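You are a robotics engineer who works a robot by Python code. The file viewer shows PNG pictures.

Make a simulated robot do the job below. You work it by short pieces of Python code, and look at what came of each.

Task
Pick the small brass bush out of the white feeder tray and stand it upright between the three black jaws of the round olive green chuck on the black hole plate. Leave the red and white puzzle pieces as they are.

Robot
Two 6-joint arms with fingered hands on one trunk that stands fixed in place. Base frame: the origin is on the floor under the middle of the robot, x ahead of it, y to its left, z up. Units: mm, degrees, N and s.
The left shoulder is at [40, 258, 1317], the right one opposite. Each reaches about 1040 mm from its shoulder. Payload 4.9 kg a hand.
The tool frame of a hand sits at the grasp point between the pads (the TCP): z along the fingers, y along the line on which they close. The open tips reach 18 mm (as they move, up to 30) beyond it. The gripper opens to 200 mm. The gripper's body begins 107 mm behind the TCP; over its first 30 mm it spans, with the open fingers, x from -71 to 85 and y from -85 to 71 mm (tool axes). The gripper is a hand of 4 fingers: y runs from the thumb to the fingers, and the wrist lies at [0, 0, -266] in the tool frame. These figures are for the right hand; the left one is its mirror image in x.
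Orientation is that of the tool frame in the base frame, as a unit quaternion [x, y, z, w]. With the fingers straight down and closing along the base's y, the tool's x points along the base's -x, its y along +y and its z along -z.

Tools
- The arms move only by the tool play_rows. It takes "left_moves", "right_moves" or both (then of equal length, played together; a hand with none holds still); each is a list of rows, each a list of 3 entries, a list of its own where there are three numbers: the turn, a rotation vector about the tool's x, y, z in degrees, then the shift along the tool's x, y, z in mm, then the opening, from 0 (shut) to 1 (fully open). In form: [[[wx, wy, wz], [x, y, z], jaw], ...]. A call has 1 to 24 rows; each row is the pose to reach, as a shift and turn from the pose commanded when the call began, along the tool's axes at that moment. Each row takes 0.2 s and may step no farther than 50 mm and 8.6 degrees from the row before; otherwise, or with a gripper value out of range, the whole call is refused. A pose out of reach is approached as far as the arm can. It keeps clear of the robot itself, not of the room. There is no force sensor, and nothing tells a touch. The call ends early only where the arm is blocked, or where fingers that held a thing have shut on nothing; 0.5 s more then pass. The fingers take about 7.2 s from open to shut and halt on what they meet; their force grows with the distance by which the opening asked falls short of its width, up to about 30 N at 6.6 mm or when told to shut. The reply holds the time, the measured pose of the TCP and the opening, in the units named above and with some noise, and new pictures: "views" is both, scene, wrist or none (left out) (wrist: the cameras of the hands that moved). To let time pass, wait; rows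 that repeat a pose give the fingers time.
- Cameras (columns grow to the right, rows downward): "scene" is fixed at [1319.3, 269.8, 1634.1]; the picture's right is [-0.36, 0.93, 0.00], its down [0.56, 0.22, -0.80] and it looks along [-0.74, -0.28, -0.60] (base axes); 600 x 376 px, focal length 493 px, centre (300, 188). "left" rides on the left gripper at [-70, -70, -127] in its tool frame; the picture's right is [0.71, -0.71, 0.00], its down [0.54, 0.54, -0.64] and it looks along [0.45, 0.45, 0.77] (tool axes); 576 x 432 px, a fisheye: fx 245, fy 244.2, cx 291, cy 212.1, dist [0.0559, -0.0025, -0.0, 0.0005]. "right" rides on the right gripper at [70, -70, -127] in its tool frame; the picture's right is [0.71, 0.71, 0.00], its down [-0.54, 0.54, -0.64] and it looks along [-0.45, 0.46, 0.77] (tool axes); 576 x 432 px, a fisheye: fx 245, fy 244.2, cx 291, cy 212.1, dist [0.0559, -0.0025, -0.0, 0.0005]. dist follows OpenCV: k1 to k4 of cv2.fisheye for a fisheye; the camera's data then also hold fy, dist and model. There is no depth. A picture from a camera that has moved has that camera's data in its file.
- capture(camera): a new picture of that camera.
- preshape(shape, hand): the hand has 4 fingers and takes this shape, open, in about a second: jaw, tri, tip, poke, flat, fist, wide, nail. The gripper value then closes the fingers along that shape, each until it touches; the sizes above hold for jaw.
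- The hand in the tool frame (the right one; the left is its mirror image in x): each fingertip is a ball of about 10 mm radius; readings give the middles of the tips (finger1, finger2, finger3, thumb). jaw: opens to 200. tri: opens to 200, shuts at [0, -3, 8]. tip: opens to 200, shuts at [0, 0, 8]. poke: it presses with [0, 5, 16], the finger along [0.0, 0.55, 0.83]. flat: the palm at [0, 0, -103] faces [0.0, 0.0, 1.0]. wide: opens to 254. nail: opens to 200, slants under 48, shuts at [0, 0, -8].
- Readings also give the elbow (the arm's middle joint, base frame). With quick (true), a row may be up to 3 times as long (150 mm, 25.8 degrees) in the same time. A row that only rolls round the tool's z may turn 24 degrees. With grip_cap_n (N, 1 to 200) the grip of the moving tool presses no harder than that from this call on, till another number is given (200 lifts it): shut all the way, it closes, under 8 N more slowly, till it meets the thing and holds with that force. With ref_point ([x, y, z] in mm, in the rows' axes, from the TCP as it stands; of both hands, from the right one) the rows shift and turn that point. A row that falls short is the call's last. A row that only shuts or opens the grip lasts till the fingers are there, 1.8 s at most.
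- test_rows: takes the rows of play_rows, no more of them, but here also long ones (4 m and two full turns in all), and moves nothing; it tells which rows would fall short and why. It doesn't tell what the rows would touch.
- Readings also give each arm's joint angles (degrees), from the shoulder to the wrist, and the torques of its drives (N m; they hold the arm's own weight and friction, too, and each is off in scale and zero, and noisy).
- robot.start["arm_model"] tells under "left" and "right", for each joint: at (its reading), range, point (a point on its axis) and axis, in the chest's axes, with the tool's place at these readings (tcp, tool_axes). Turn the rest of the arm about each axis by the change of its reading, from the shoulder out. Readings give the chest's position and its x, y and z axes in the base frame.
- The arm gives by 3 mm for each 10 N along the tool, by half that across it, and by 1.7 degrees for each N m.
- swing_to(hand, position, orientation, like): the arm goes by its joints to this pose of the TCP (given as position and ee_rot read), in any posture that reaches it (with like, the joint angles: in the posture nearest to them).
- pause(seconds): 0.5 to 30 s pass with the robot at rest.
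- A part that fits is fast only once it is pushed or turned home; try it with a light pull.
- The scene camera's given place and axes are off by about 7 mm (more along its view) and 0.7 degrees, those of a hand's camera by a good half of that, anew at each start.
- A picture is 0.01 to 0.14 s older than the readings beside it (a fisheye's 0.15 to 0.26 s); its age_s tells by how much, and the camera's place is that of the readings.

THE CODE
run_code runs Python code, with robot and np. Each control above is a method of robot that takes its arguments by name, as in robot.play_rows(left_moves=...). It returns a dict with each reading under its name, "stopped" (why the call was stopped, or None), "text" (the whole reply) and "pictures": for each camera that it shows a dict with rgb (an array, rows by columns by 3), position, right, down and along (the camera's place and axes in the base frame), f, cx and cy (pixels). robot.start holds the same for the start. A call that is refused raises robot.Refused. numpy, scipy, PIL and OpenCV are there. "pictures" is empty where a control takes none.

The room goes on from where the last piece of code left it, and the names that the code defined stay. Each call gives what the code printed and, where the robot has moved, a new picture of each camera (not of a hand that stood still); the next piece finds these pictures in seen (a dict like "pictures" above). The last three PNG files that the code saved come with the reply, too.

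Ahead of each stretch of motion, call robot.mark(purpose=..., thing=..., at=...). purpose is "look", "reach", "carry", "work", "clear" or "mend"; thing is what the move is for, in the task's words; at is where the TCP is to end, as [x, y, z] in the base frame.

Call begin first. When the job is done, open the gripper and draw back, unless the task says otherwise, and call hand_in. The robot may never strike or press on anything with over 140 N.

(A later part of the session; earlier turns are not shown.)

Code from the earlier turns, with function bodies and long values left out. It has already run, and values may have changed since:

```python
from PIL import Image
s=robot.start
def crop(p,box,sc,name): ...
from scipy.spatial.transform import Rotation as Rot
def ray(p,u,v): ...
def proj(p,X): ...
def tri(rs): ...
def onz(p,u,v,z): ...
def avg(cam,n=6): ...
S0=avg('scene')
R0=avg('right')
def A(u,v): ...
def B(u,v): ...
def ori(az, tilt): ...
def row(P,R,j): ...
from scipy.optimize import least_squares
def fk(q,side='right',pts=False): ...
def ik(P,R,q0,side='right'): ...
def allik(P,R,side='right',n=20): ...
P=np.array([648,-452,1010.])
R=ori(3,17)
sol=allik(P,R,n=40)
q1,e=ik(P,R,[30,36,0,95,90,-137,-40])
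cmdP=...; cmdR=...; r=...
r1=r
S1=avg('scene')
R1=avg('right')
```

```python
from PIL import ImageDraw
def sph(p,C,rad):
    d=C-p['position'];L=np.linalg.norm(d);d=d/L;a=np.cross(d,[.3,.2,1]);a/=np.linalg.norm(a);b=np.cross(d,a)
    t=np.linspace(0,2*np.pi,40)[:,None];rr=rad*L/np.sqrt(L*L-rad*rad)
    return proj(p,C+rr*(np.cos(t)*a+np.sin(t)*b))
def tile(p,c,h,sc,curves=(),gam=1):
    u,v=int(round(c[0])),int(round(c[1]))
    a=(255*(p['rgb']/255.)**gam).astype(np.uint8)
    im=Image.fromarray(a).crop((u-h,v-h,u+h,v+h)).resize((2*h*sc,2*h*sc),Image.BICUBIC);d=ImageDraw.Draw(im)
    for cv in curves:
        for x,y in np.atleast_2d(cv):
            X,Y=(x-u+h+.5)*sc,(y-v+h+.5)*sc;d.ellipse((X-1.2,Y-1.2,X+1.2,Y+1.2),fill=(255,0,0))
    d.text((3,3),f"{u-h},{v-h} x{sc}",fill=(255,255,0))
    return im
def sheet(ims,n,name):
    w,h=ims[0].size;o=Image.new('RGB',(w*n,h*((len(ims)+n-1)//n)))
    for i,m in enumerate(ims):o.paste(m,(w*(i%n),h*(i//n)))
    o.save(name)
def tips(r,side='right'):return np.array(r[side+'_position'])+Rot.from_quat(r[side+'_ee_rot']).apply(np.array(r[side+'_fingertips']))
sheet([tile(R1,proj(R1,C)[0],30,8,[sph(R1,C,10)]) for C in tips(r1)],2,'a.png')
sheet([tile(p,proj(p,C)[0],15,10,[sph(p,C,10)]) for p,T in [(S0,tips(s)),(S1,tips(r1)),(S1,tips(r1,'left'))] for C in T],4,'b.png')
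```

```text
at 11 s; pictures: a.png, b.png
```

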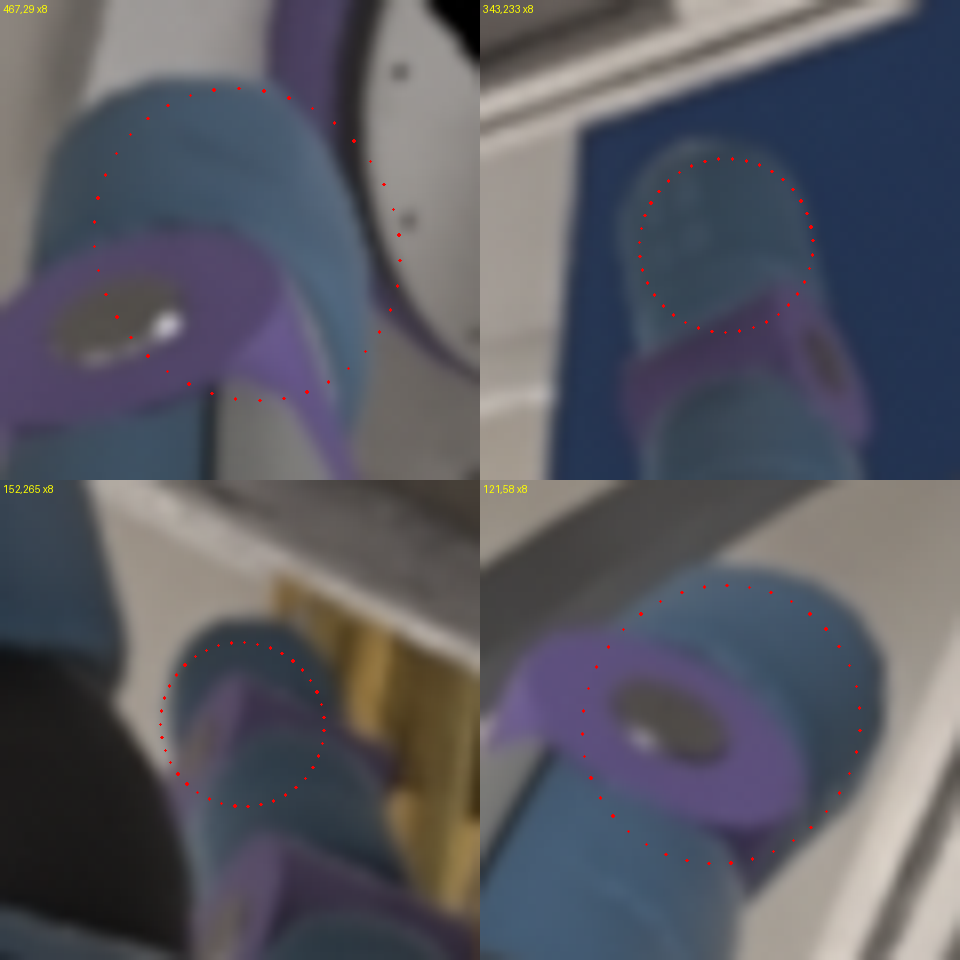

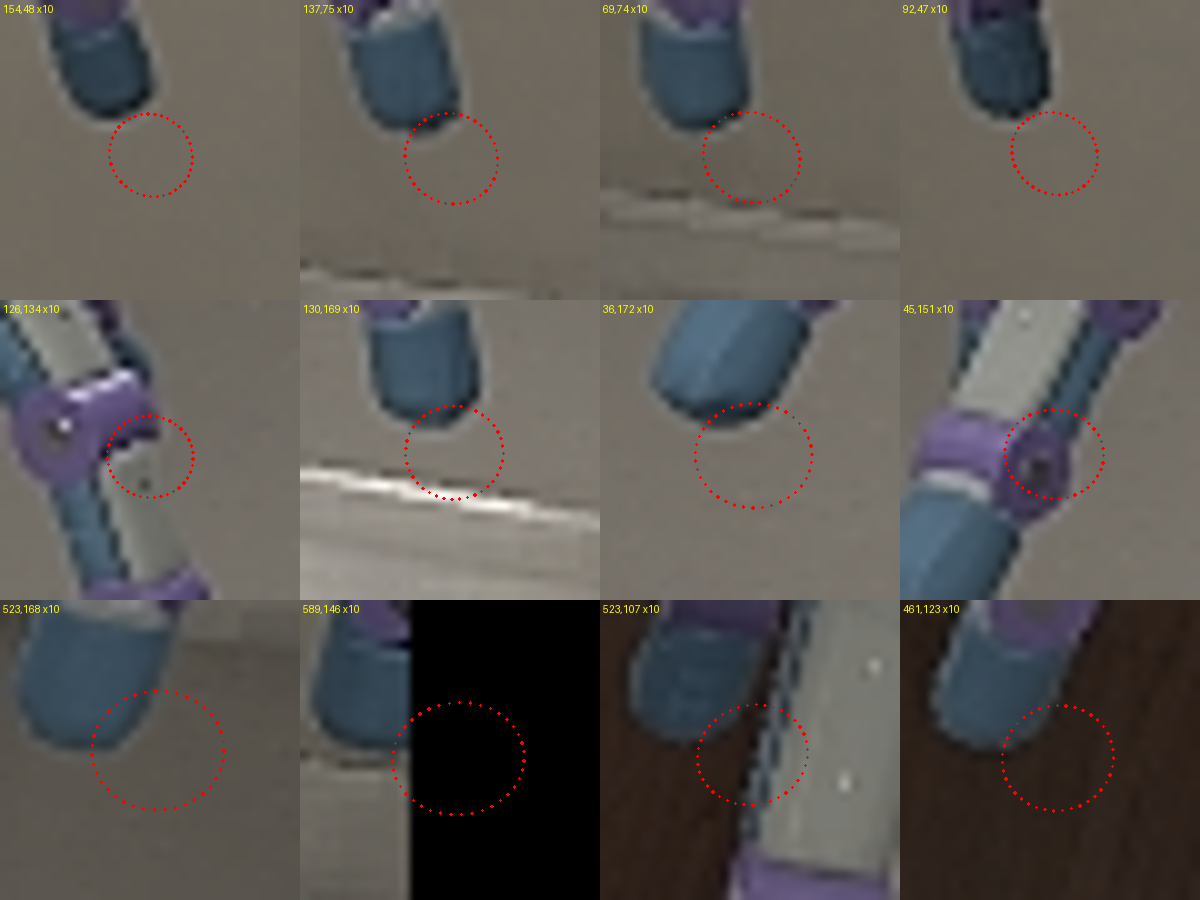

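```python
def c(o,sc,u,v):return (o[0]+u/sc-.5,o[1]+v/sc-.5)
a5=lambda u,v:('S',c((0,160),5,u,v)); b5=lambda u,v:('R0',c((200,120),5,u,v)); d4=lambda u,v:('R1',c((190,0),4,u,v))
aC=lambda u,v:('S',c((70,270),14,u,v)); bC=lambda u,v:('R0',c((285,250),18,u,v)); dC=lambda u,v:('R1',c((245,205),16,u,v))
V={'S':S0,'R0':R0,'R1':R1}
LM={'btop':[('S',(105.36,214.07)),('R1',(301.75,106.15)),b5(379,421)],
'bbot':[('S',(107.5,221.1)),('R1',(305.0,97.5)),b5(381,392)],
'c1':[a5(515,103),b5(243,180)],'c2':[a5(920,172),b5(812,297)],
'c3':[a5(755,412),b5(668,596),d4(627,832)],'c4':[a5(305,328),b5(199,519),d4(114,434)],
'sA':[aC(570,228),bC(535,510),dC(580,595)],'sB':[aC(285,397),bC(337,625),dC(273,593)],'sC':[aC(567,447),bC(590,650),dC(537,750)],
'pad':[aC(490,425),bC(452,518),dC(478,540)],
'fs':[a5(308,374),b5(175,440),d4(133,318)],'knob':[a5(400,211),b5(177,325),d4(255,120)],
'piece':[a5(96,817),b5(285,787),d4(47,802)],'bolt':[a5(832,906),b5(750,803),d4(505,1034)],
'hs':[a5(340,747),b5(421,765),d4(208,852)],'fc':[a5(1097,557),b5(915,578),d4(828,935)],
'p1':[a5(663,248),b5(498,332),d4(677,410)],'p2':[a5(741,355),b5(625,478),d4(676,679)]}
T0=tips(s);T1=tips(r1);TL=tips(r1,'left')
KN=[('S',T0[0],(164.2,54.9),.6),('S',T0[1],(147.6,82.9),.6),('S',T0[2],(78.2,81.6),.6),('S',T0[3],(102.1,53.8),.6),('S',T1[1],(142.3,176.3),.6),('S',T1[2],(46.9,178.7),.6),('S',TL[0],(531.3,176.3),.7),('S',TL[2],(531.3,115.3),.7),('S',TL[3],(469.6,131.8),.7),
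('R1',T1[0],(492.4,58.5),1.5),('R1',T1[1],(371.4,261.4),.8),('R1',T1[2],(183.1,292.8),.8),('R1',T1[3],(153,86.5),1.5)]
def corr(p,e):
    M=np.array([p['right'],p['down'],p['along']]).T;q=dict(p);q['position']=p['position']+M@e[:3]
    M=M@Rot.from_rotvec(e[3:],degrees=True).as_matrix();q['right'],q['down'],q['along']=M.T;return q
def BA(show=True):
    global ES,EH,X,VC
    names=list(LM);hv=[k for k in V if k[0]=='R']
    x0=np.r_[np.zeros(12+6*len(hv)),np.concatenate([tri([ray(V[k],*uv) for k,uv in LM[n]])[0] for n in names])];o=12+6*len(hv)
    def cams(x):
        return {k:(corr(p,x[:6]) if k[0]=='S' else corr(corr(p,x[6:12]),x[12+6*hv.index(k):18+6*hv.index(k)])) for k,p in V.items()}
    def f(x):
        C=cams(x);res=[x[:6]/[6,6,9,.6,.6,.6],x[6:12]/[3,3,4,.35,.35,.35],x[12:o]/np.tile([.3,.3,.3,.05,.05,.05],len(hv))]
        for i,n in enumerate(names):
            for k,uv in LM[n]:res.append((proj(C[k],x[o+3*i:o+3*i+3])[0]-uv)/.4)
        for k,P,uv,sg in KN:res.append((proj(C[k],P)[0]-uv)/sg)
        return np.concatenate(res)
    z=least_squares(f,x0,loss='soft_l1',f_scale=2);x=z.x;sd=np.sqrt(np.diag(np.linalg.inv(z.jac.T@z.jac)))
    ES,EH=x[:6],x[6:12];VC=cams(x);X={n:x[o+3*i:o+3*i+3] for i,n in enumerate(names)}
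    if show:
        print('rms',np.sqrt(np.mean(z.fun**2)).round(2),'ES',ES.round(2),'EH',EH.round(2),sd[6:12].round(2))
        for i,n in enumerate(names):print(n,X[n].round(1),sd[o+3*i:o+3*i+3].round(1),[round(float(np.linalg.norm(proj(VC[k],X[n])[0]-uv)),1) for k,uv in LM[n]])
        print([(k,(proj(VC[k],P)[0]-uv).round(1).tolist()) for k,P,uv,sg in KN])
BA()
```

```text
rms 0.75 ES [ 1.75 -0.63 -6.58 -0.91  0.44 -0.13] EH [ 1.86  1.05 -3.71 -0.27 -0.17 -0.26] [0.8  0.84 0.71 0.14 0.13 0.16]
btop [ 662.4 -460.3  872.1] [0.8 0.7 1.1] [0.1, 0.2, 0.4]
bbot [ 662.6 -460.4  850.2] [0.8 0.7 1.1] [0.1, 0.1, 0.1]
c1 [ 564.  -542.1  880.7] [1.  0.9 1.3] [0.4, 0.3]
c2 [ 539.1 -321.6  881.2] [0.9 0.9 1.2] [0.2, 0.2]
c3 [ 710.5 -302.3  880. ] [0.8 0.9 0.9] [0.4, 0.3, 0.2]
c4 [ 737.2 -522.3  880.3] [0.9 0.7 1. ] [0.1, 0.6, 0.2]
sA [ 854.4 -292.3  896.2] [0.9 1.  1. ] [0.1, 0.3, 0.2]
sB [ 892.5 -308.8  896.2] [1.  1.1 1. ] [0.4, 0.3, 0.7]
sC [ 886.4 -268.4  896.6] [1.  1.1 1.1] [0.0, 0.3, 0.2]
pad [ 878.3 -291.9  881.7] [1.  1.1 1. ] [0.2, 0.9, 0.2]
fs [ 730.5 -542.5  839.2] [1.  0.8 1.2] [0.3, 0.4, 0.3]
knob [ 643.8 -552.9  868.1] [0.8 0.7 1.2] [0.3, 0.2, 0.2]
piece [ 965.2 -429.7  852.7] [1.  1.1 1.2] [0.1, 0.4, 0.5]
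bolt [ 896.2 -149.   847.4] [1.  1.1 1.3] [0.1, 0.5, 0.3]
hs [ 908.2 -362.1  857.8] [1.  1.  1.1] [0.1, 0.2, 0.2]
fc [ 696.8 -147.1  834.1] [0.9 1.1 1.1] [0.5, 1.6, 0.1]
p1 [ 612.9 -424.6  858.5] [0.8 0.7 1.2] [0.2, 1.0, 0.4]
p2 [ 665.3 -343.5  861.1] [0.8 0.8 1. ] [0.0, 0.3, 0.2]
[('S', [0.1, 0.2]), ('S', [-0.2, -0.4]), ('S', [1.0, -0.5]), ('S', [0.4, -0.2]), ('S', [-1.3, -0.4]), ('S', [0.1, 0.3]), ('S', [-0.4, -0.6]), ('S', [0.1, 0.3]), ('S', [0.7, -0.2]), ('R1', [-0.7, 1.6]), ('R1', [-0.4, -0.6]), ('R1', [-0.5, -1.4]), ('R1', [-0.0, 2.2])]
at 11 s; pictures: none, as the robot has not moved
```

```python
from scipy.spatial.transform import Slerp
RG=ori(6.5,21)
def tcp(pin,R=RG):return np.array(pin,float)-R.apply([0,0,8.])
q=q1
for pin in([662.5,-460.3,870],[662.5,-460.3,950],[878,-290,945],[878,-290,903]):
    q,e=ik(tcp(pin),RG,q);print(q.round(0),round(e,2))
print(robot.test_rows(right_moves=[row(tcp(p),RG,1) for p in([662.5,-460.3,870],[662.5,-460.3,950],[878,-290,945],[878,-290,903])])['text'])
cmdJ=1.0
def brief(r):
    T=tips(r);print('stopped',r['stopped'],'t',r['clock'],'pos',r['right_position'],'cmd',cmdP.round(1),'rot err',(cmdR.inv()*Rot.from_quat(r['right_ee_rot'])).as_rotvec(degrees=True).round(2),'gap',r['right_finger_gap']);print(r['right_fingertips']);print('tips',T.round(1).tolist(),'mid',((T[1]+T[3])/2).round(1));print(r['right_joint angles'],r['right_joint torques'])
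def go(P,R,j,n,**kw):
    global cmdP,cmdR,cmdJ
    P=np.array(P,float);sl=Slerp([0,1],Rot.concatenate([cmdR,R]));rows=[]
    for i in range(1,n+1):
        u=i/n;w=u*u*(3-2*u);rows.append(row(cmdP+(P-cmdP)*w,sl(w),cmdJ+(j-cmdJ)*u))
    r=robot.play_rows(right_moves=rows,**kw);cmdP,cmdR,cmdJ=P,R,j;brief(r);return r
robot.mark(purpose="reach",thing="small brass bush",at=tcp([662.5,-460.3,870]).tolist())
r2=go(tcp([662.5,-460.3,905]),RG,.34,24)
S2=avg('scene');R2=avg('right')
```

```text
[  20.   31.    0.   88.   67. -106.  -63.] 0.0
[  24.   34.    0.   93.   76. -118.  -54.] 0.0
[ 62.   3.   0.  38.  33. -94. -71.] 0.0
[ 61.   3.   0.  33.  30. -87. -75.] 0.0
every row is in reach
right fingertips at the last pose, as now bent (base frame): [[735.0, -306.0, 870.0], [866.0, -182.0, 903.0], [1006.0, -275.0, 975.0], [890.0, -399.0, 903.0]]
stopped None t 16.7 pos [659.7, -461.1, 912.5] cmd [ 659.7 -460.6  912.5] rot err [0.05 0.11 0.08] gap 68.2
[[142.5, -0.2, -10.8], [-0.5, 43.1, 8.3], [-140.5, 0.0, -8.6], [-0.1, -43.8, 8.6]]
tips [[523.6, -476.6, 871.8], [658.3, -417.9, 904.9], [787.1, -446.8, 970.6], [667.7, -504.3, 904.5]] mid [ 663.  -461.1  904.7]
[21.6, 32.2, 0.0, 90.9, 70.9, -111.7, -59.0] [21.54, 13.69, -0.03, 10.13, -0.05, 0.78, 0.38]
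at 17 s; pictures: scene, right
```

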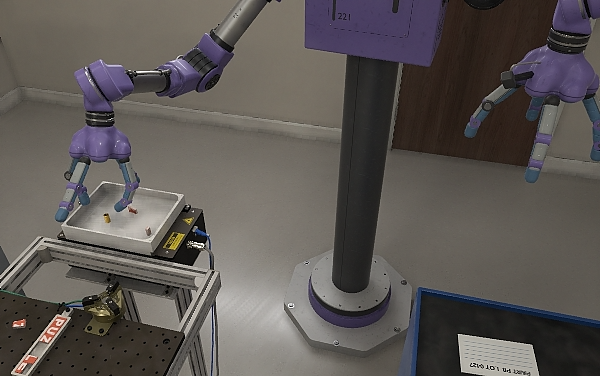

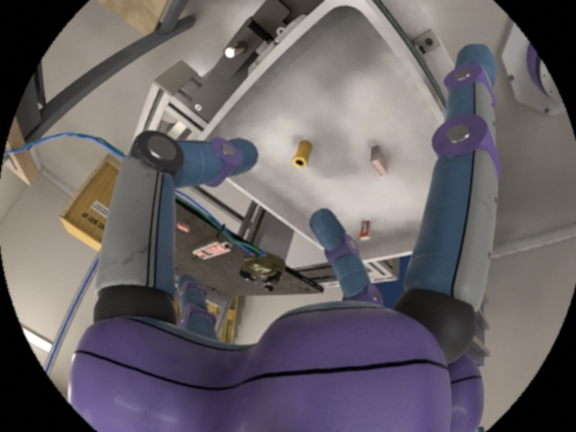

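```python
def circ(C,rad,n=24):
    t=np.linspace(0,2*np.pi,n,endpoint=False);return np.array(C)+rad*np.c_[np.cos(t),np.sin(t),0*t]
C2=corr(R2,EH);T2=tips(r2)
sheet([tile(C2,(302,153),20,14,[proj(C2,circ(X['btop'],6)),proj(C2,circ(X['bbot'],6))]),tile(C2,(302,153),20,14)]+[tile(C2,proj(C2,T2[i])[0],20,14,[sph(C2,T2[i],11)]) for i in(1,3)],2,'a.png')
tile(C2,(262,270),30,16,[proj(C2,X[n]) for n in('sA','sB','sC','pad')],gam=.7).save('b.png')
crop(R2,(170,0,520,310),3,'c.png')
```

```text
at 17 s; pictures: a.png, b.png, c.png
```

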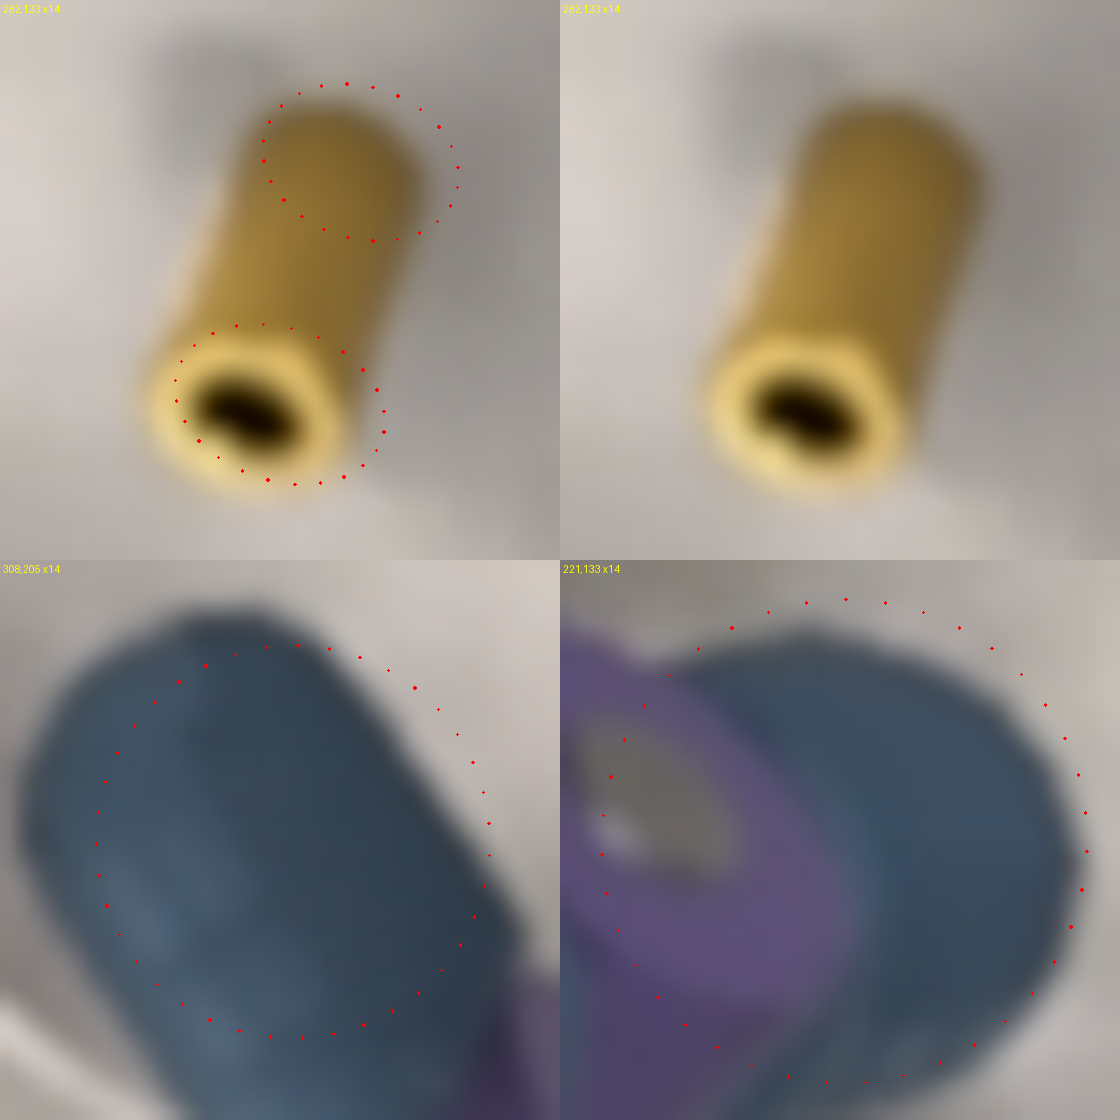

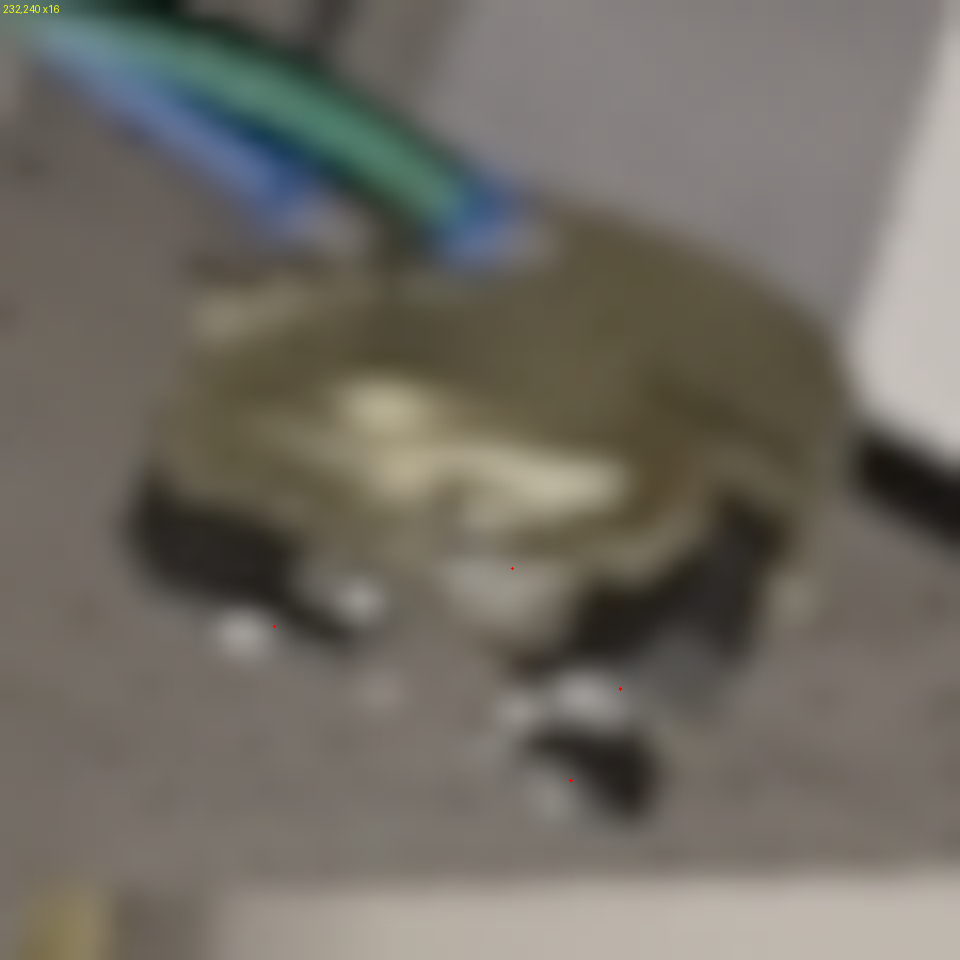

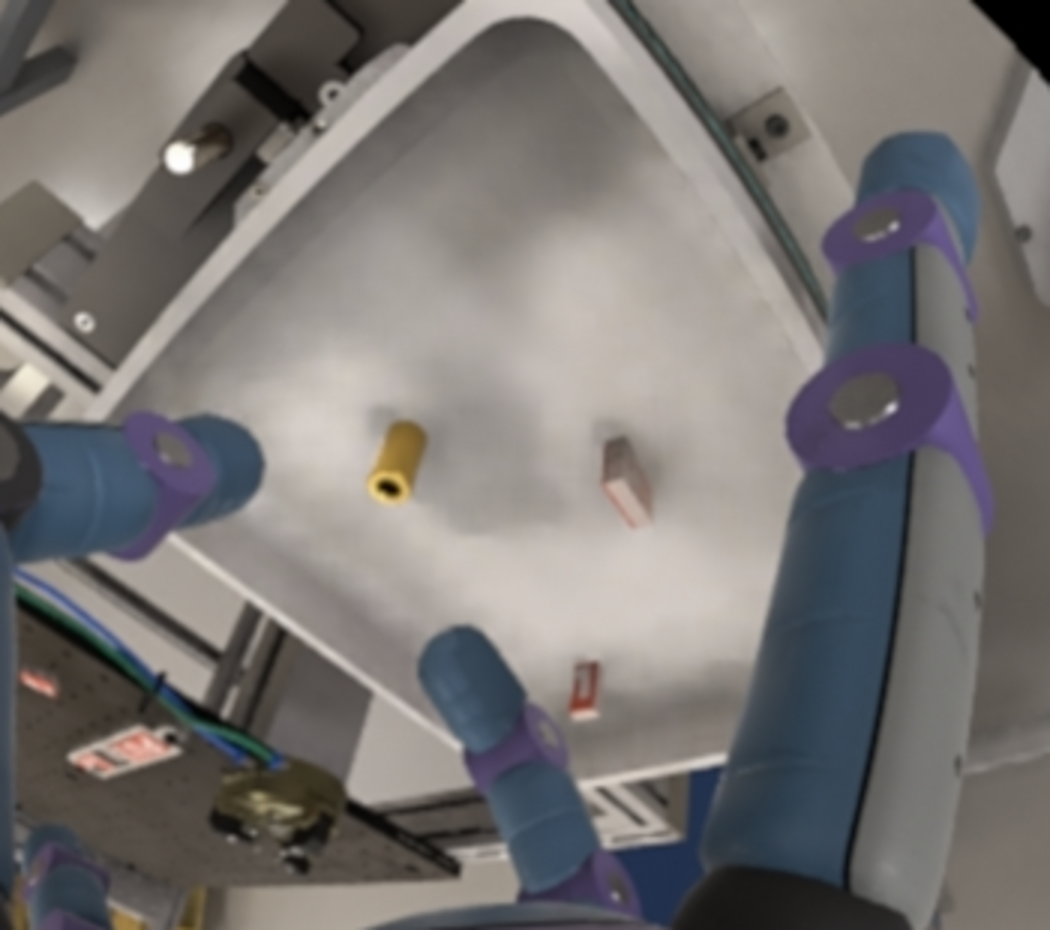

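```python
def totool(r,P):return Rot.from_quat(r['right_ee_rot']).inv().apply(np.array(P)-r['right_position'])
def onplane(p,r,uv,ax,val=0):
    o,d=ray(p,*uv);o=totool(r,o);d=Rot.from_quat(r['right_ee_rot']).inv().apply(d);return (o+d*(val-o[ax])/d[ax]).round(1)
e3=lambda u,v:('R2',c((170,0),3,u,v)); eC=lambda u,v:('R2',c((232,240),16,u,v))
print('f2',[onplane(C2,r2,e3(*uv)[1],0) for uv in[(460,665),(512,750),(560,860)]])
print('th',[onplane(C2,r2,e3(*uv)[1],0) for uv in[(215,467),(160,484),(40,492)]])
print('f1',[onplane(C2,r2,e3(*uv)[1],1) for uv in[(917,185),(905,270),(895,460),(830,850)]])
C1=corr(R1,EH);C0=corr(R0,EH)
print('open f2',[onplane(C1,r1,uv,0) for uv in[(371.4,261.4),(375.5,281),(379,305)]])
print('open th',[onplane(C1,r1,uv,0) for uv in[(153,86.5),(140,105),(124,150)]])
sheet([tile(C0,proj(C0,C)[0]+[0,10],40,6,[sph(C0,C,11)]) for C in T0],2,'a.png')
sheet([tile(C2,proj(C2,C)[0]+[0,10],40,6,[sph(C2,C,11)]) for C in T2],2,'b.png')
CS=corr(S2,ES);tile(CS,(95,185),50,10,[sph(CS,C,11) for C in T2]).save('c.png')
```

```text
f2 [array([ 0. , 35.3,  5.9]), array([  0. ,  53.3, -11.6]), array([  0. ,  66.9, -38.2])]
th [array([  0., -43.,   6.]), array([  0. , -52. , -12.9]), array([  0. , -68.9, -36.3])]
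f1 [array([141.6,   0. ,  -3.7]), array([122.1,   0. , -23.8]), array([ 95.2,   0. , -57.3]), array([ 64.4,   0. , -97.5])]
open f2 [array([  0. , 111. ,   8.6]), array([  0. , 108.6, -14.7]), array([  0. , 103.7, -40.2])]
open th [array([   0. , -109.8,    7.8]), array([   0. , -103.5,  -16.5]), array([  0. , -90.4, -50.4])]
at 17 s; pictures: a.png, b.png, c.png
```

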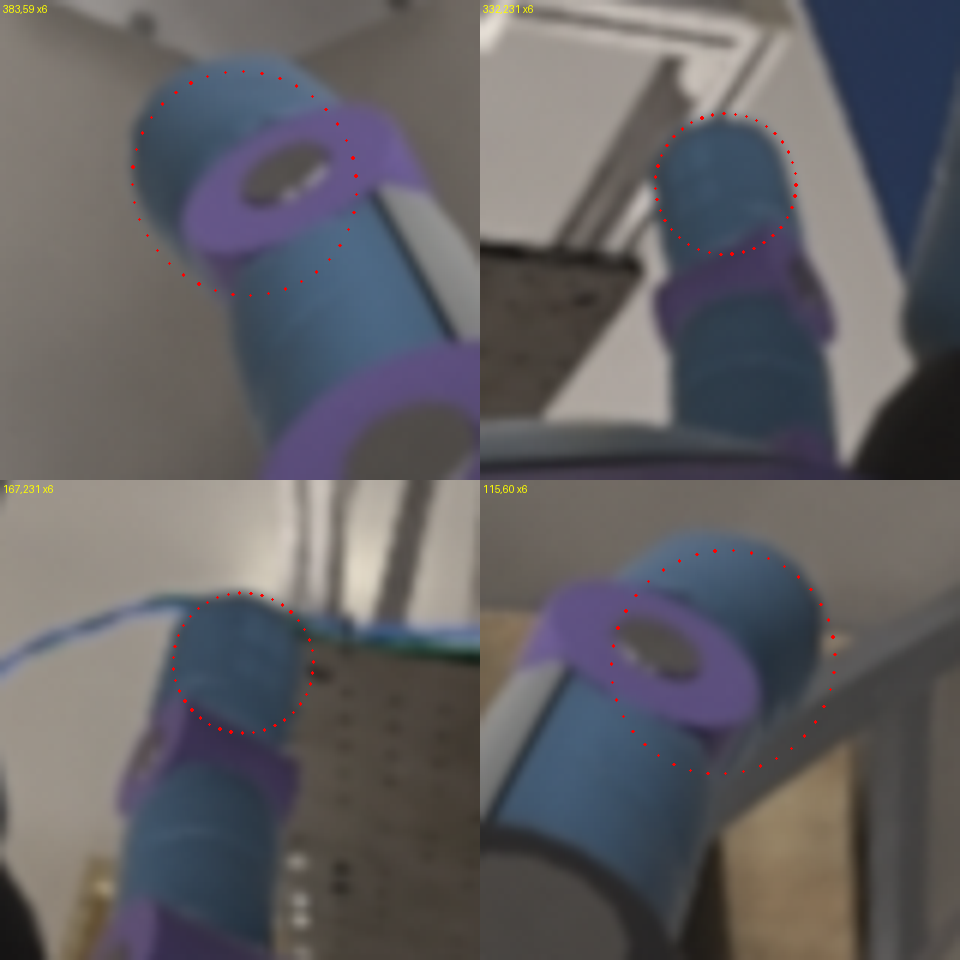

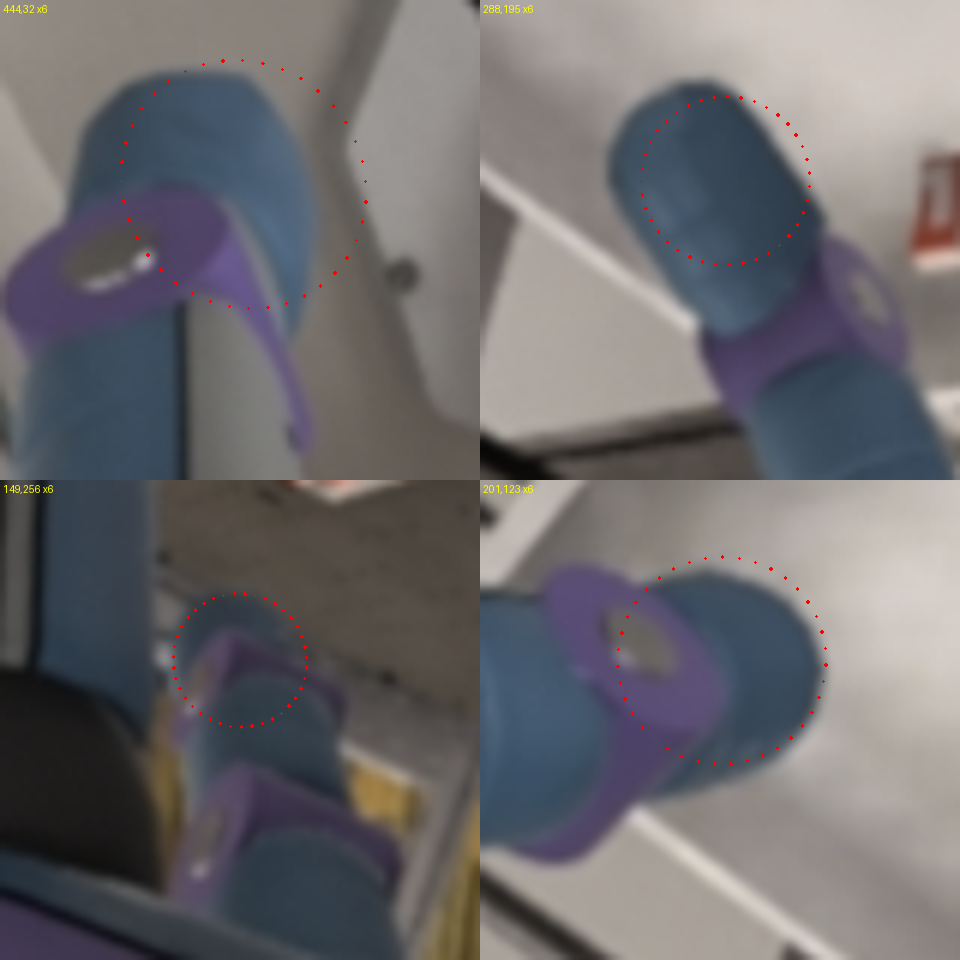

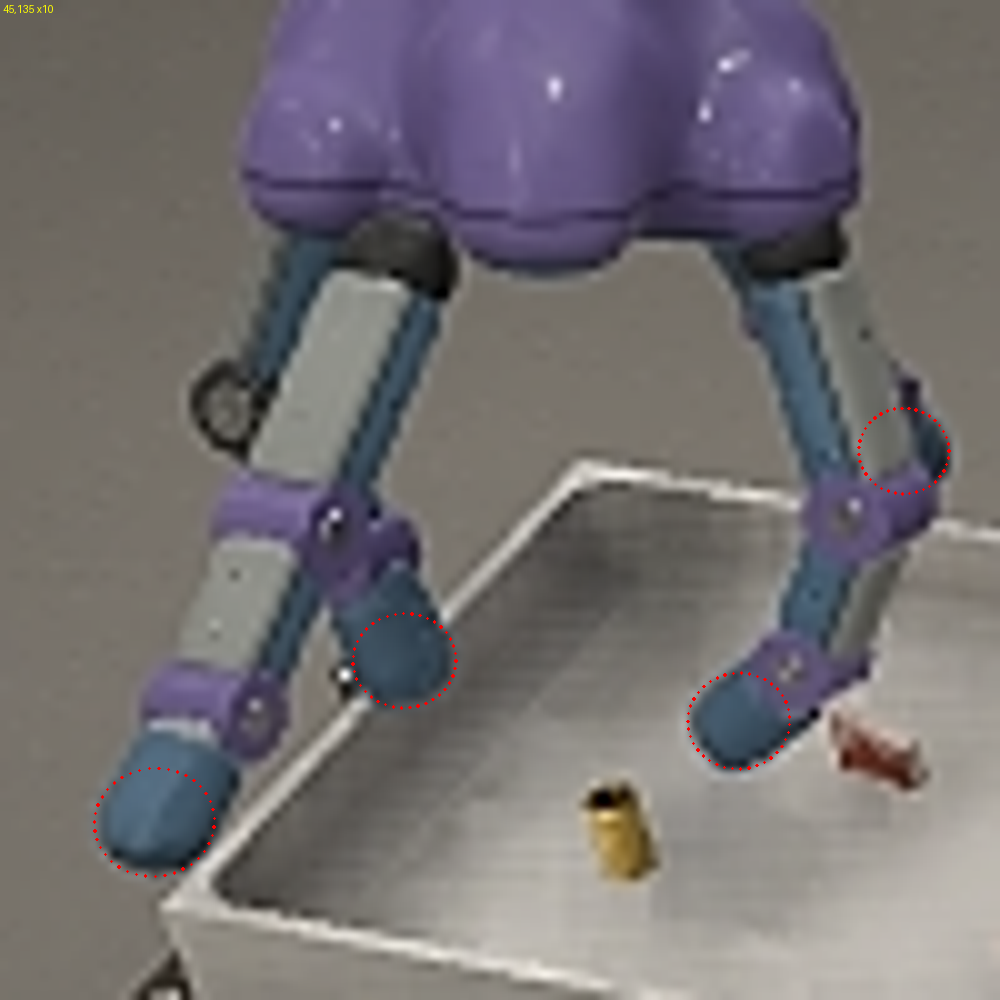

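```python
rr=robot.capture(camera='right');print(rr['text'])
V['R2']=R2
for n,o in {'btop':('R2',(299.2,162.1)),'bbot':('R2',(305.07,145.07)),'sA':eC(583,694),'sB':eC(241,634),'sC':eC(550,797),'fs':e3(84,322),'knob':e3(180,157),'piece':e3(39,682),'hs':e3(171,738),'p1':e3(626,482),'p2':e3(586,690)}.items():LM[n].append(o)
LM['pinB']=[eC(378,690),dC(378,630),aC(405,355)]
LM['pinA']=[eC(517,710),dC(520,638),aC(518,295)]
LM['m1']=[b5(487,48),d4(800,93),e3(777,126)]
KN=KN[:9]+[('S',T2[1],c((45,135),10,740,721),.6),('S',T2[3],c((45,135),10,405,658),.6),('S',T2[2],c((45,135),10,158,818),.6),
('R0',T0[0],c((383,59),6,246,170),3),('R0',T0[1],c((332,231),6,243,188),1.5),('R0',T0[2],c((167,231),6,238,186),1.5),('R0',T0[3],c((115,60),6,232,165),3),
('R2',T2[1],c((288,195),6,215,168),2),('R2',T2[3],c((201,123),6,238,192),2)]
BA()
print('bush in tool',totool(r2,X['btop']),totool(r2,X['bbot']))
```

```text
taken
rms 0.76 ES [ 2.15 -2.14 -6.73 -0.99  0.41 -0.1 ] EH [ 3.4   0.91 -4.01 -0.37 -0.26 -0.46] [0.75 0.79 0.86 0.12 0.11 0.18]
btop [ 662.6 -460.   872.5] [0.8 0.7 0.9] [0.1, 0.2, 0.2, 0.1]
bbot [ 662.9 -460.2  850.8] [0.8 0.7 0.9] [0.1, 0.1, 0.2, 0.1]
c1 [ 564.6 -541.9  881.2] [1.  0.9 1.2] [0.3, 0.2]
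c2 [ 539.4 -321.6  881.2] [1.  0.9 1.2] [0.2, 0.2]
c3 [ 710.7 -302.1  880.5] [0.9 0.9 0.9] [0.3, 0.3, 0.2]
c4 [ 737.7 -522.1  881. ] [0.9 0.8 1. ] [0.1, 0.4, 0.2]
sA [ 855.2 -292.1  897.3] [0.9 1.  0.9] [0.1, 0.5, 0.2, 0.5]
sB [ 893.3 -308.5  897.7] [0.9 1.  0.9] [0.3, 0.2, 0.9, 0.4]
sC [ 886.9 -267.6  898.2] [0.9 1.1 1. ] [0.2, 0.1, 0.4, 0.4]
pad [ 878.9 -291.5  882.8] [0.9 1.1 1. ] [0.2, 0.8, 0.3]
fs [ 731.1 -542.5  839.8] [1.  0.8 1. ] [0.3, 0.2, 0.3, 0.1]
knob [ 644.2 -553.   869.2] [0.9 0.7 1.1] [0.5, 0.2, 0.3, 0.3]
piece [ 966.  -429.1  854.6] [1.  1.1 1. ] [0.1, 0.4, 0.4, 0.2]
bolt [ 896.7 -148.7  848.4] [1.  1.1 1.2] [0.1, 0.4, 0.3]
hs [ 908.9 -361.6  859.4] [0.9 1.  0.9] [0.1, 0.1, 0.3, 0.2]
fc [ 697.  -147.1  834.3] [1.  1.1 1.2] [0.5, 1.6, 0.2]
p1 [ 613.1 -424.7  857.7] [0.8 0.8 1. ] [0.5, 0.5, 0.9, 0.3]
p2 [ 665.5 -343.4  861.2] [0.8 0.8 0.9] [0.1, 0.1, 0.3, 0.2]
pinB [ 882.6 -297.7  899. ] [0.9 1.1 0.9] [0.2, 0.3, 0.1]
pinA [ 867.9 -290.   898.4] [1.  1.  0.9] [0.2, 0.5, 0.2]
m1 [ 539.6 -455.2  737.8] [1.  1.1 2.6] [0.3, 0.6, 0.3]
[('S', [0.1, 0.1]), ('S', [-0.2, -0.3]), ('S', [1.0, -0.4]), ('S', [0.3, -0.2]), ('S', [-1.3, -0.3]), ('S', [0.2, 0.5]), ('S', [-0.5, -0.5]), ('S', [0.1, 0.2]), ('S', [0.7, -0.2]), ('S', [0.0, 0.0]), ('S', [0.1, 0.3]), ('S', [-0.2, 0.6]), ('R0', [-1.8, 2.1]), ('R0', [-1.1, -0.9]), ('R0', [-0.4, -1.5]), ('R0', [0.7, 2.4]), ('R2', [2.6, 2.2]), ('R2', [-2.1, -1.9])]
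bush in tool [11.44440931  0.79121612 38.45944205] [18.9482555   0.59825766 58.7934156 ]
at 17 s; pictures: none, as the robot has not moved
```

```python
CS=corr(S2,ES);C2=corr(R2,EH)
f3=[onplane(CS,r2,c((45,135),10,*uv),1) for uv in[(158,818),(213,706),(295,525),(395,265)]];print('f3',f3)
print('f2',[onplane(CS,r2,c((45,135),10,*uv),0) for uv in[(740,721),(810,668),(870,510),(790,245)]])
f1=[onplane(C2,r2,e3(*uv)[1],1) for uv in[(917,185),(900,275),(897,320),(880,500),(860,650),(830,850)]];print('f1',f1)
G=np.array([662.7,-460.1,870.3]);w=X['c2']-X['c1'];w[2]=0;w/=np.linalg.norm(w);nw=np.array([-w[1],w[0],0])
for F in(f1,[p*[-1,1,1] for p in f3]):
    print([(round((tcp(G)+RG.apply(p)-X['c1'])@nw,1),round((tcp(G)+RG.apply(p))[2]-881,1)) for p in F])
print([round((onz(C2,*e3(*uv)[1],881)-X['c1'])@nw,1) for uv in[(612,3),(720,150),(822,330)]])
```

```text
f3 [array([-139.9,    0. ,   -9.6]), array([-121.8,    0. ,  -28. ]), array([-93.8,   0. , -59.2]), array([ -57.8,    0. , -107.2])]
f2 [array([ 0. , 42.7,  8.5]), array([ 0. , 60.8, -7.6]), array([ -0. ,  76.4, -48.1]), array([   0. ,   57.5, -107. ])]
f1 [array([141.9,   0. ,  -4.6]), array([121.3,   0. , -24.9]), array([113.6,   0. , -34.2]), array([ 91. ,   0. , -62.3]), array([ 78.1,   0. , -79.4]), array([ 65.8,   0. , -98. ])]
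[(np.float64(30.2), np.float64(-49.8)), (np.float64(18.3), np.float64(-23.5)), (np.float64(14.4), np.float64(-12.0)), (np.float64(3.4), np.float64(22.3)), (np.float64(-2.5), np.float64(42.9)), (np.float64(-7.3), np.float64(64.7))]
[(np.float64(30.2), np.float64(-44.4)), (np.float64(19.9), np.float64(-20.7)), (np.float64(4.9), np.float64(18.4)), (np.float64(-11.5), np.float64(76.1))]
[np.float64(3.0), np.float64(2.8), np.float64(1.9)]
at 17 s; pictures: none, as the robot has not moved
```

```python
O=X['c1'].copy();O[2]=0;ex=-nw;ey=w
def tr(P):P=np.atleast_2d(P)-O;return np.c_[P@ex,P@ey,P[:,2]]
print('bush',tr(G).round(1),'c3',tr(X['c3']).round(1),'knob',tr(X['knob']).round(1),'fs',tr(X['fs']).round(1))
for k,uv in[e3(65,305),e3(235,55),e3(272,3),d4(108,305),d4(330,5),b5(140,455),b5(197,122),b5(875,268),a5(285,385),a5(872,487),a5(1015,250)]:print(k,tr(onz(VC[k],*uv,838)).round(1))
print('frame',tr(onz(VC['R2'],*e3(35,180)[1],835)).round(),tr(onz(VC['S'],*a5(195,380)[1],835)).round())
boxes={'tray':([-3,-3,838],[178,225,882]),'deck':([-6,-33,730],[178,285,841]),'knob':([70,-28,838],[86,-12,873]),'latch':([35,-14,838],[110,0,868]),'frame':([172,-75,790],[215,385,838])}
def fing(pts,n=8):return np.concatenate([np.linspace(a,b,n) for a,b in zip(pts[:-1],pts[1:])])
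F1=fing(np.array([[141,0,-9],[121,0,-26],[92,0,-60],[58,0,-107.]]))
def clear(P,R):
    Q=tr(P+R.apply(F1));return {k:round(float(np.linalg.norm(np.maximum(0,np.maximum(np.array(a)-Q,Q-np.array(b))),axis=1).min()-12),1) for k,(a,b) in boxes.items()}
q=np.array(r2['right_joint angles'])
for az in(6.5,30,50,60,65,70,75,80,90):
    R=ori(az,21);q,e=ik(tcp(G,R),R,q);q2,e2=ik(tcp(G+[0,0,75],R),R,q);print(az,clear(tcp(G,R),R),q.round(0),round(e,1),q2.round(0),round(e2,1))
```

```text
bush [[106.7  70.1 870.3]] c3 [[172.4 221.6 880.5]] knob [[ 77.8 -20.1 869.2]] fs [[165.3 -19.6 839.8]]
R2 [[166.4 -28.1 838. ]]
R2 [[ 67.  -29.9 838. ]]
R2 [[ 51.6 -31.1 838. ]]
R1 [[168.7 -29.1 838. ]]
R1 [[ 51.6 -28.2 838. ]]
R0 [[179.4 -35.9 838. ]]
R0 [[  1.  -24.8 838. ]]
R0 [[  2.3 264.  838. ]]
S [[172.8 -26.3 838. ]]
S [[164.9 267.  838. ]]
S [[ -2.3 264.8 838. ]]
frame [[137. -57. 835.]] [[178. -72. 835.]]
6.5 {'tray': -5.1, 'deck': 7.4, 'knob': 101.7, 'latch': 72.6, 'frame': 174.4} [  20.   31.    0.   88.   67. -106.  -63.] 0.0 [  24.   34.    0.   93.   76. -118.  -55.] 0.0
30 {'tray': -12.0, 'deck': -2.2, 'knob': 67.0, 'latch': 32.5, 'frame': 165.7} [  23.   33.    0.   82.   78. -108.  -88.] 0.0 [  27.   36.    0.   87.   86. -118.  -79.] 0.0
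50 {'tray': -4.8, 'deck': -12.0, 'knob': 36.9, 'latch': 4.2, 'frame': 144.3} [  28.   33.    0.   75.   85. -114. -108.] 0.0 [  31.   35.    0.   79.   94. -125.  -98.] 0.0
60 {'tray': 8.1, 'deck': -7.2, 'knob': 22.1, 'latch': 1.3, 'frame': 129.1} [  31.   32.    0.   70.   88. -118. -118.] 0.0 [  34.   34.    0.   75.   97. -129. -107.] 0.0
65 {'tray': 13.4, 'deck': -1.3, 'knob': 13.9, 'latch': 7.1, 'frame': 120.3} [  32.   32.    0.   68.   89. -120. -122.] 0.0 [  36.   34.    0.   73.   98. -132. -111.] 0.0
70 {'tray': 18.1, 'deck': 3.8, 'knob': 6.6, 'latch': 11.8, 'frame': 110.9} [  34.   31.    0.   65.   89. -123. -127.] 0.0 [  38.   33.    0.   70.   99. -135. -115.] 0.0
75 {'tray': 21.9, 'deck': 7.9, 'knob': 2.6, 'latch': 15.8, 'frame': 101.1} [  36.   30.    0.   62.   90. -125. -131.] 0.0 [  39.   32.    0.   68.  100. -137. -118.] 0.0
80 {'tray': 24.9, 'deck': 11.2, 'knob': 4.2, 'latch': 19.0, 'frame': 90.9} [  38.   30.    0.   60.   90. -127. -135.] 0.0 [  41.   32.    0.   65.  101. -140. -122.] 0.0
90 {'tray': 28.6, 'deck': 15.2, 'knob': 9.5, 'latch': 23.0, 'frame': 68.7} [  42.   28.    0.   54.   89. -131. -144.] 0.0 [  45.   30.    0.   60.  102. -146. -129.] 0.0
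at 17 s; pictures: none, as the robot has not moved
```

```python
RP=ori(85,21)
def ss(u):u=min(1,max(0,u));return u*u*(3-2*u)
p0=np.array([662.5,-460.3,905]);p1=np.array([662.7,-460.1,891]);out=(X['c1']-G)*[1,1,0];out/=np.linalg.norm(out)
path=[]
n=18
for i in range(1,n+1):
    u=i/n;wv=ss(u);R=ori(6.5+78.5*wv,21);b=np.sin(np.pi*wv)
    pin=p0+(p1-p0)*ss((u-.5)*2)+b*(out*16+[0,0,12]);path.append((tcp(pin,R),R,.34+(.135-.34)*u));print(pin.round(),clear(tcp(pin,R),R))
print(robot.test_rows(right_moves=[row(*p) for p in path]+[row(tcp(G,RP),RP,.135)])['text'])
```

```text
[ 662. -461.  905.] {'tray': 7.7, 'deck': 27.2, 'knob': 109.2, 'latch': 78.7, 'frame': 186.6}
[ 661. -461.  906.] {'tray': 8.9, 'deck': 28.5, 'knob': 106.9, 'latch': 75.9, 'frame': 187.9}
[ 660. -463.  908.] {'tray': 10.6, 'deck': 30.3, 'knob': 103.4, 'latch': 71.6, 'frame': 189.4}
[ 658. -464.  910.] {'tray': 12.3, 'deck': 32.2, 'knob': 99.1, 'latch': 66.5, 'frame': 190.9}
[ 656. -466.  912.] {'tray': 13.2, 'deck': 33.7, 'knob': 94.0, 'latch': 61.1, 'frame': 191.6}
[ 654. -468.  914.] {'tray': 12.8, 'deck': 34.3, 'knob': 88.4, 'latch': 55.7, 'frame': 191.0}
[ 652. -469.  915.] {'tray': 10.5, 'deck': 33.7, 'knob': 82.4, 'latch': 50.9, 'frame': 188.4}
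[ 651. -470.  917.] {'tray': 7.1, 'deck': 32.1, 'knob': 75.9, 'latch': 45.9, 'frame': 183.5}
[ 650. -471.  917.] {'tray': 10.9, 'deck': 30.0, 'knob': 68.6, 'latch': 39.3, 'frame': 176.3}
[ 651. -470.  916.] {'tray': 19.6, 'deck': 28.7, 'knob': 58.9, 'latch': 33.3, 'frame': 166.6}
[ 652. -469.  914.] {'tray': 26.7, 'deck': 28.3, 'knob': 47.8, 'latch': 29.0, 'frame': 154.4}
[ 654. -468.  910.] {'tray': 31.0, 'deck': 28.0, 'knob': 36.6, 'latch': 27.7, 'frame': 140.5}
[ 656. -466.  906.] {'tray': 33.7, 'deck': 27.4, 'knob': 26.6, 'latch': 29.3, 'frame': 126.0}
[ 658. -464.  901.] {'tray': 35.0, 'deck': 26.5, 'knob': 19.0, 'latch': 29.9, 'frame': 112.3}
[ 660. -463.  897.] {'tray': 35.1, 'deck': 25.4, 'knob': 14.9, 'latch': 29.4, 'frame': 100.3}
[ 661. -461.  894.] {'tray': 34.7, 'deck': 24.4, 'knob': 14.0, 'latch': 28.8, 'frame': 90.8}
[ 662. -460.  892.] {'tray': 34.2, 'deck': 23.6, 'knob': 13.5, 'latch': 28.3, 'frame': 84.8}
[ 663. -460.  891.] {'tray': 33.9, 'deck': 23.4, 'knob': 13.3, 'latch': 28.2, 'frame': 82.6}
every row is in reach
right fingertips at the last pose, as now bent (base frame): [[650.0, -600.0, 837.0], [620.0, -456.0, 870.0], [674.0, -335.0, 937.0], [707.0, -464.0, 870.0]]
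at 17 s; pictures: scene
```

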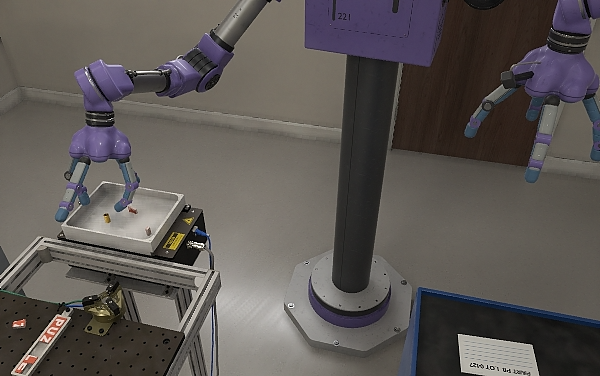

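```python
def play(path,**kw):
    global cmdP,cmdR,cmdJ
    r=robot.play_rows(right_moves=[row(*p) for p in path],**kw);cmdP,cmdR,cmdJ=path[-1];brief(r);return r
path=[]
for i in range(1,n+1):
    u=i/n;wv=ss(u);R=ori(6.5+78.5*wv,21);b=np.sin(np.pi*wv)
    pin=p0+(p1-p0)*ss((u-.5)*2)+b*(out*19+[0,0,15]);path.append((tcp(pin,R),R,.34+(.135-.34)*u))
robot.mark(purpose="reach",thing="small brass bush",at=tcp(G,RP).tolist())
r3=play(path)
S3=avg('scene');R3=avg('right');C3=corr(R3,EH);T3=tips(r3);CS=corr(S3,ES)
cb=proj(C3,X['btop'])[0]
tile(C3,cb+[0,10],55,9,[proj(C3,circ(X['btop'],6)),proj(C3,circ(X['bbot'],6)),sph(C3,T3[1],10),sph(C3,T3[3],10)]).save('a.png')
tile(CS,(105,200),30,16,[sph(CS,C,10) for C in T3]).save('b.png')
```

```text
stopped None t 20.8 pos [663.0, -461.5, 896.0] cmd [ 662.5 -463.   898.5] rot err [ 0.03 -0.05 -0.14] gap 28.3
[[143.6, -0.2, -9.7], [0.5, 19.7, 5.9], [-140.5, 0.0, -8.6], [-0.1, -22.7, 6.8]]
tips [[651.6, -598.5, 853.5], [643.5, -458.2, 890.3], [673.8, -333.9, 954.5], [685.8, -460.9, 889.7]] mid [ 664.7 -459.5  890. ]
[40.6, 29.5, 0.0, 58.5, 92.8, -132.7, -136.4] [26.62, 11.79, -0.16, 11.11, 0.48, 0.81, 0.37]
at 21 s; pictures: scene, right, a.png, b.png
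```

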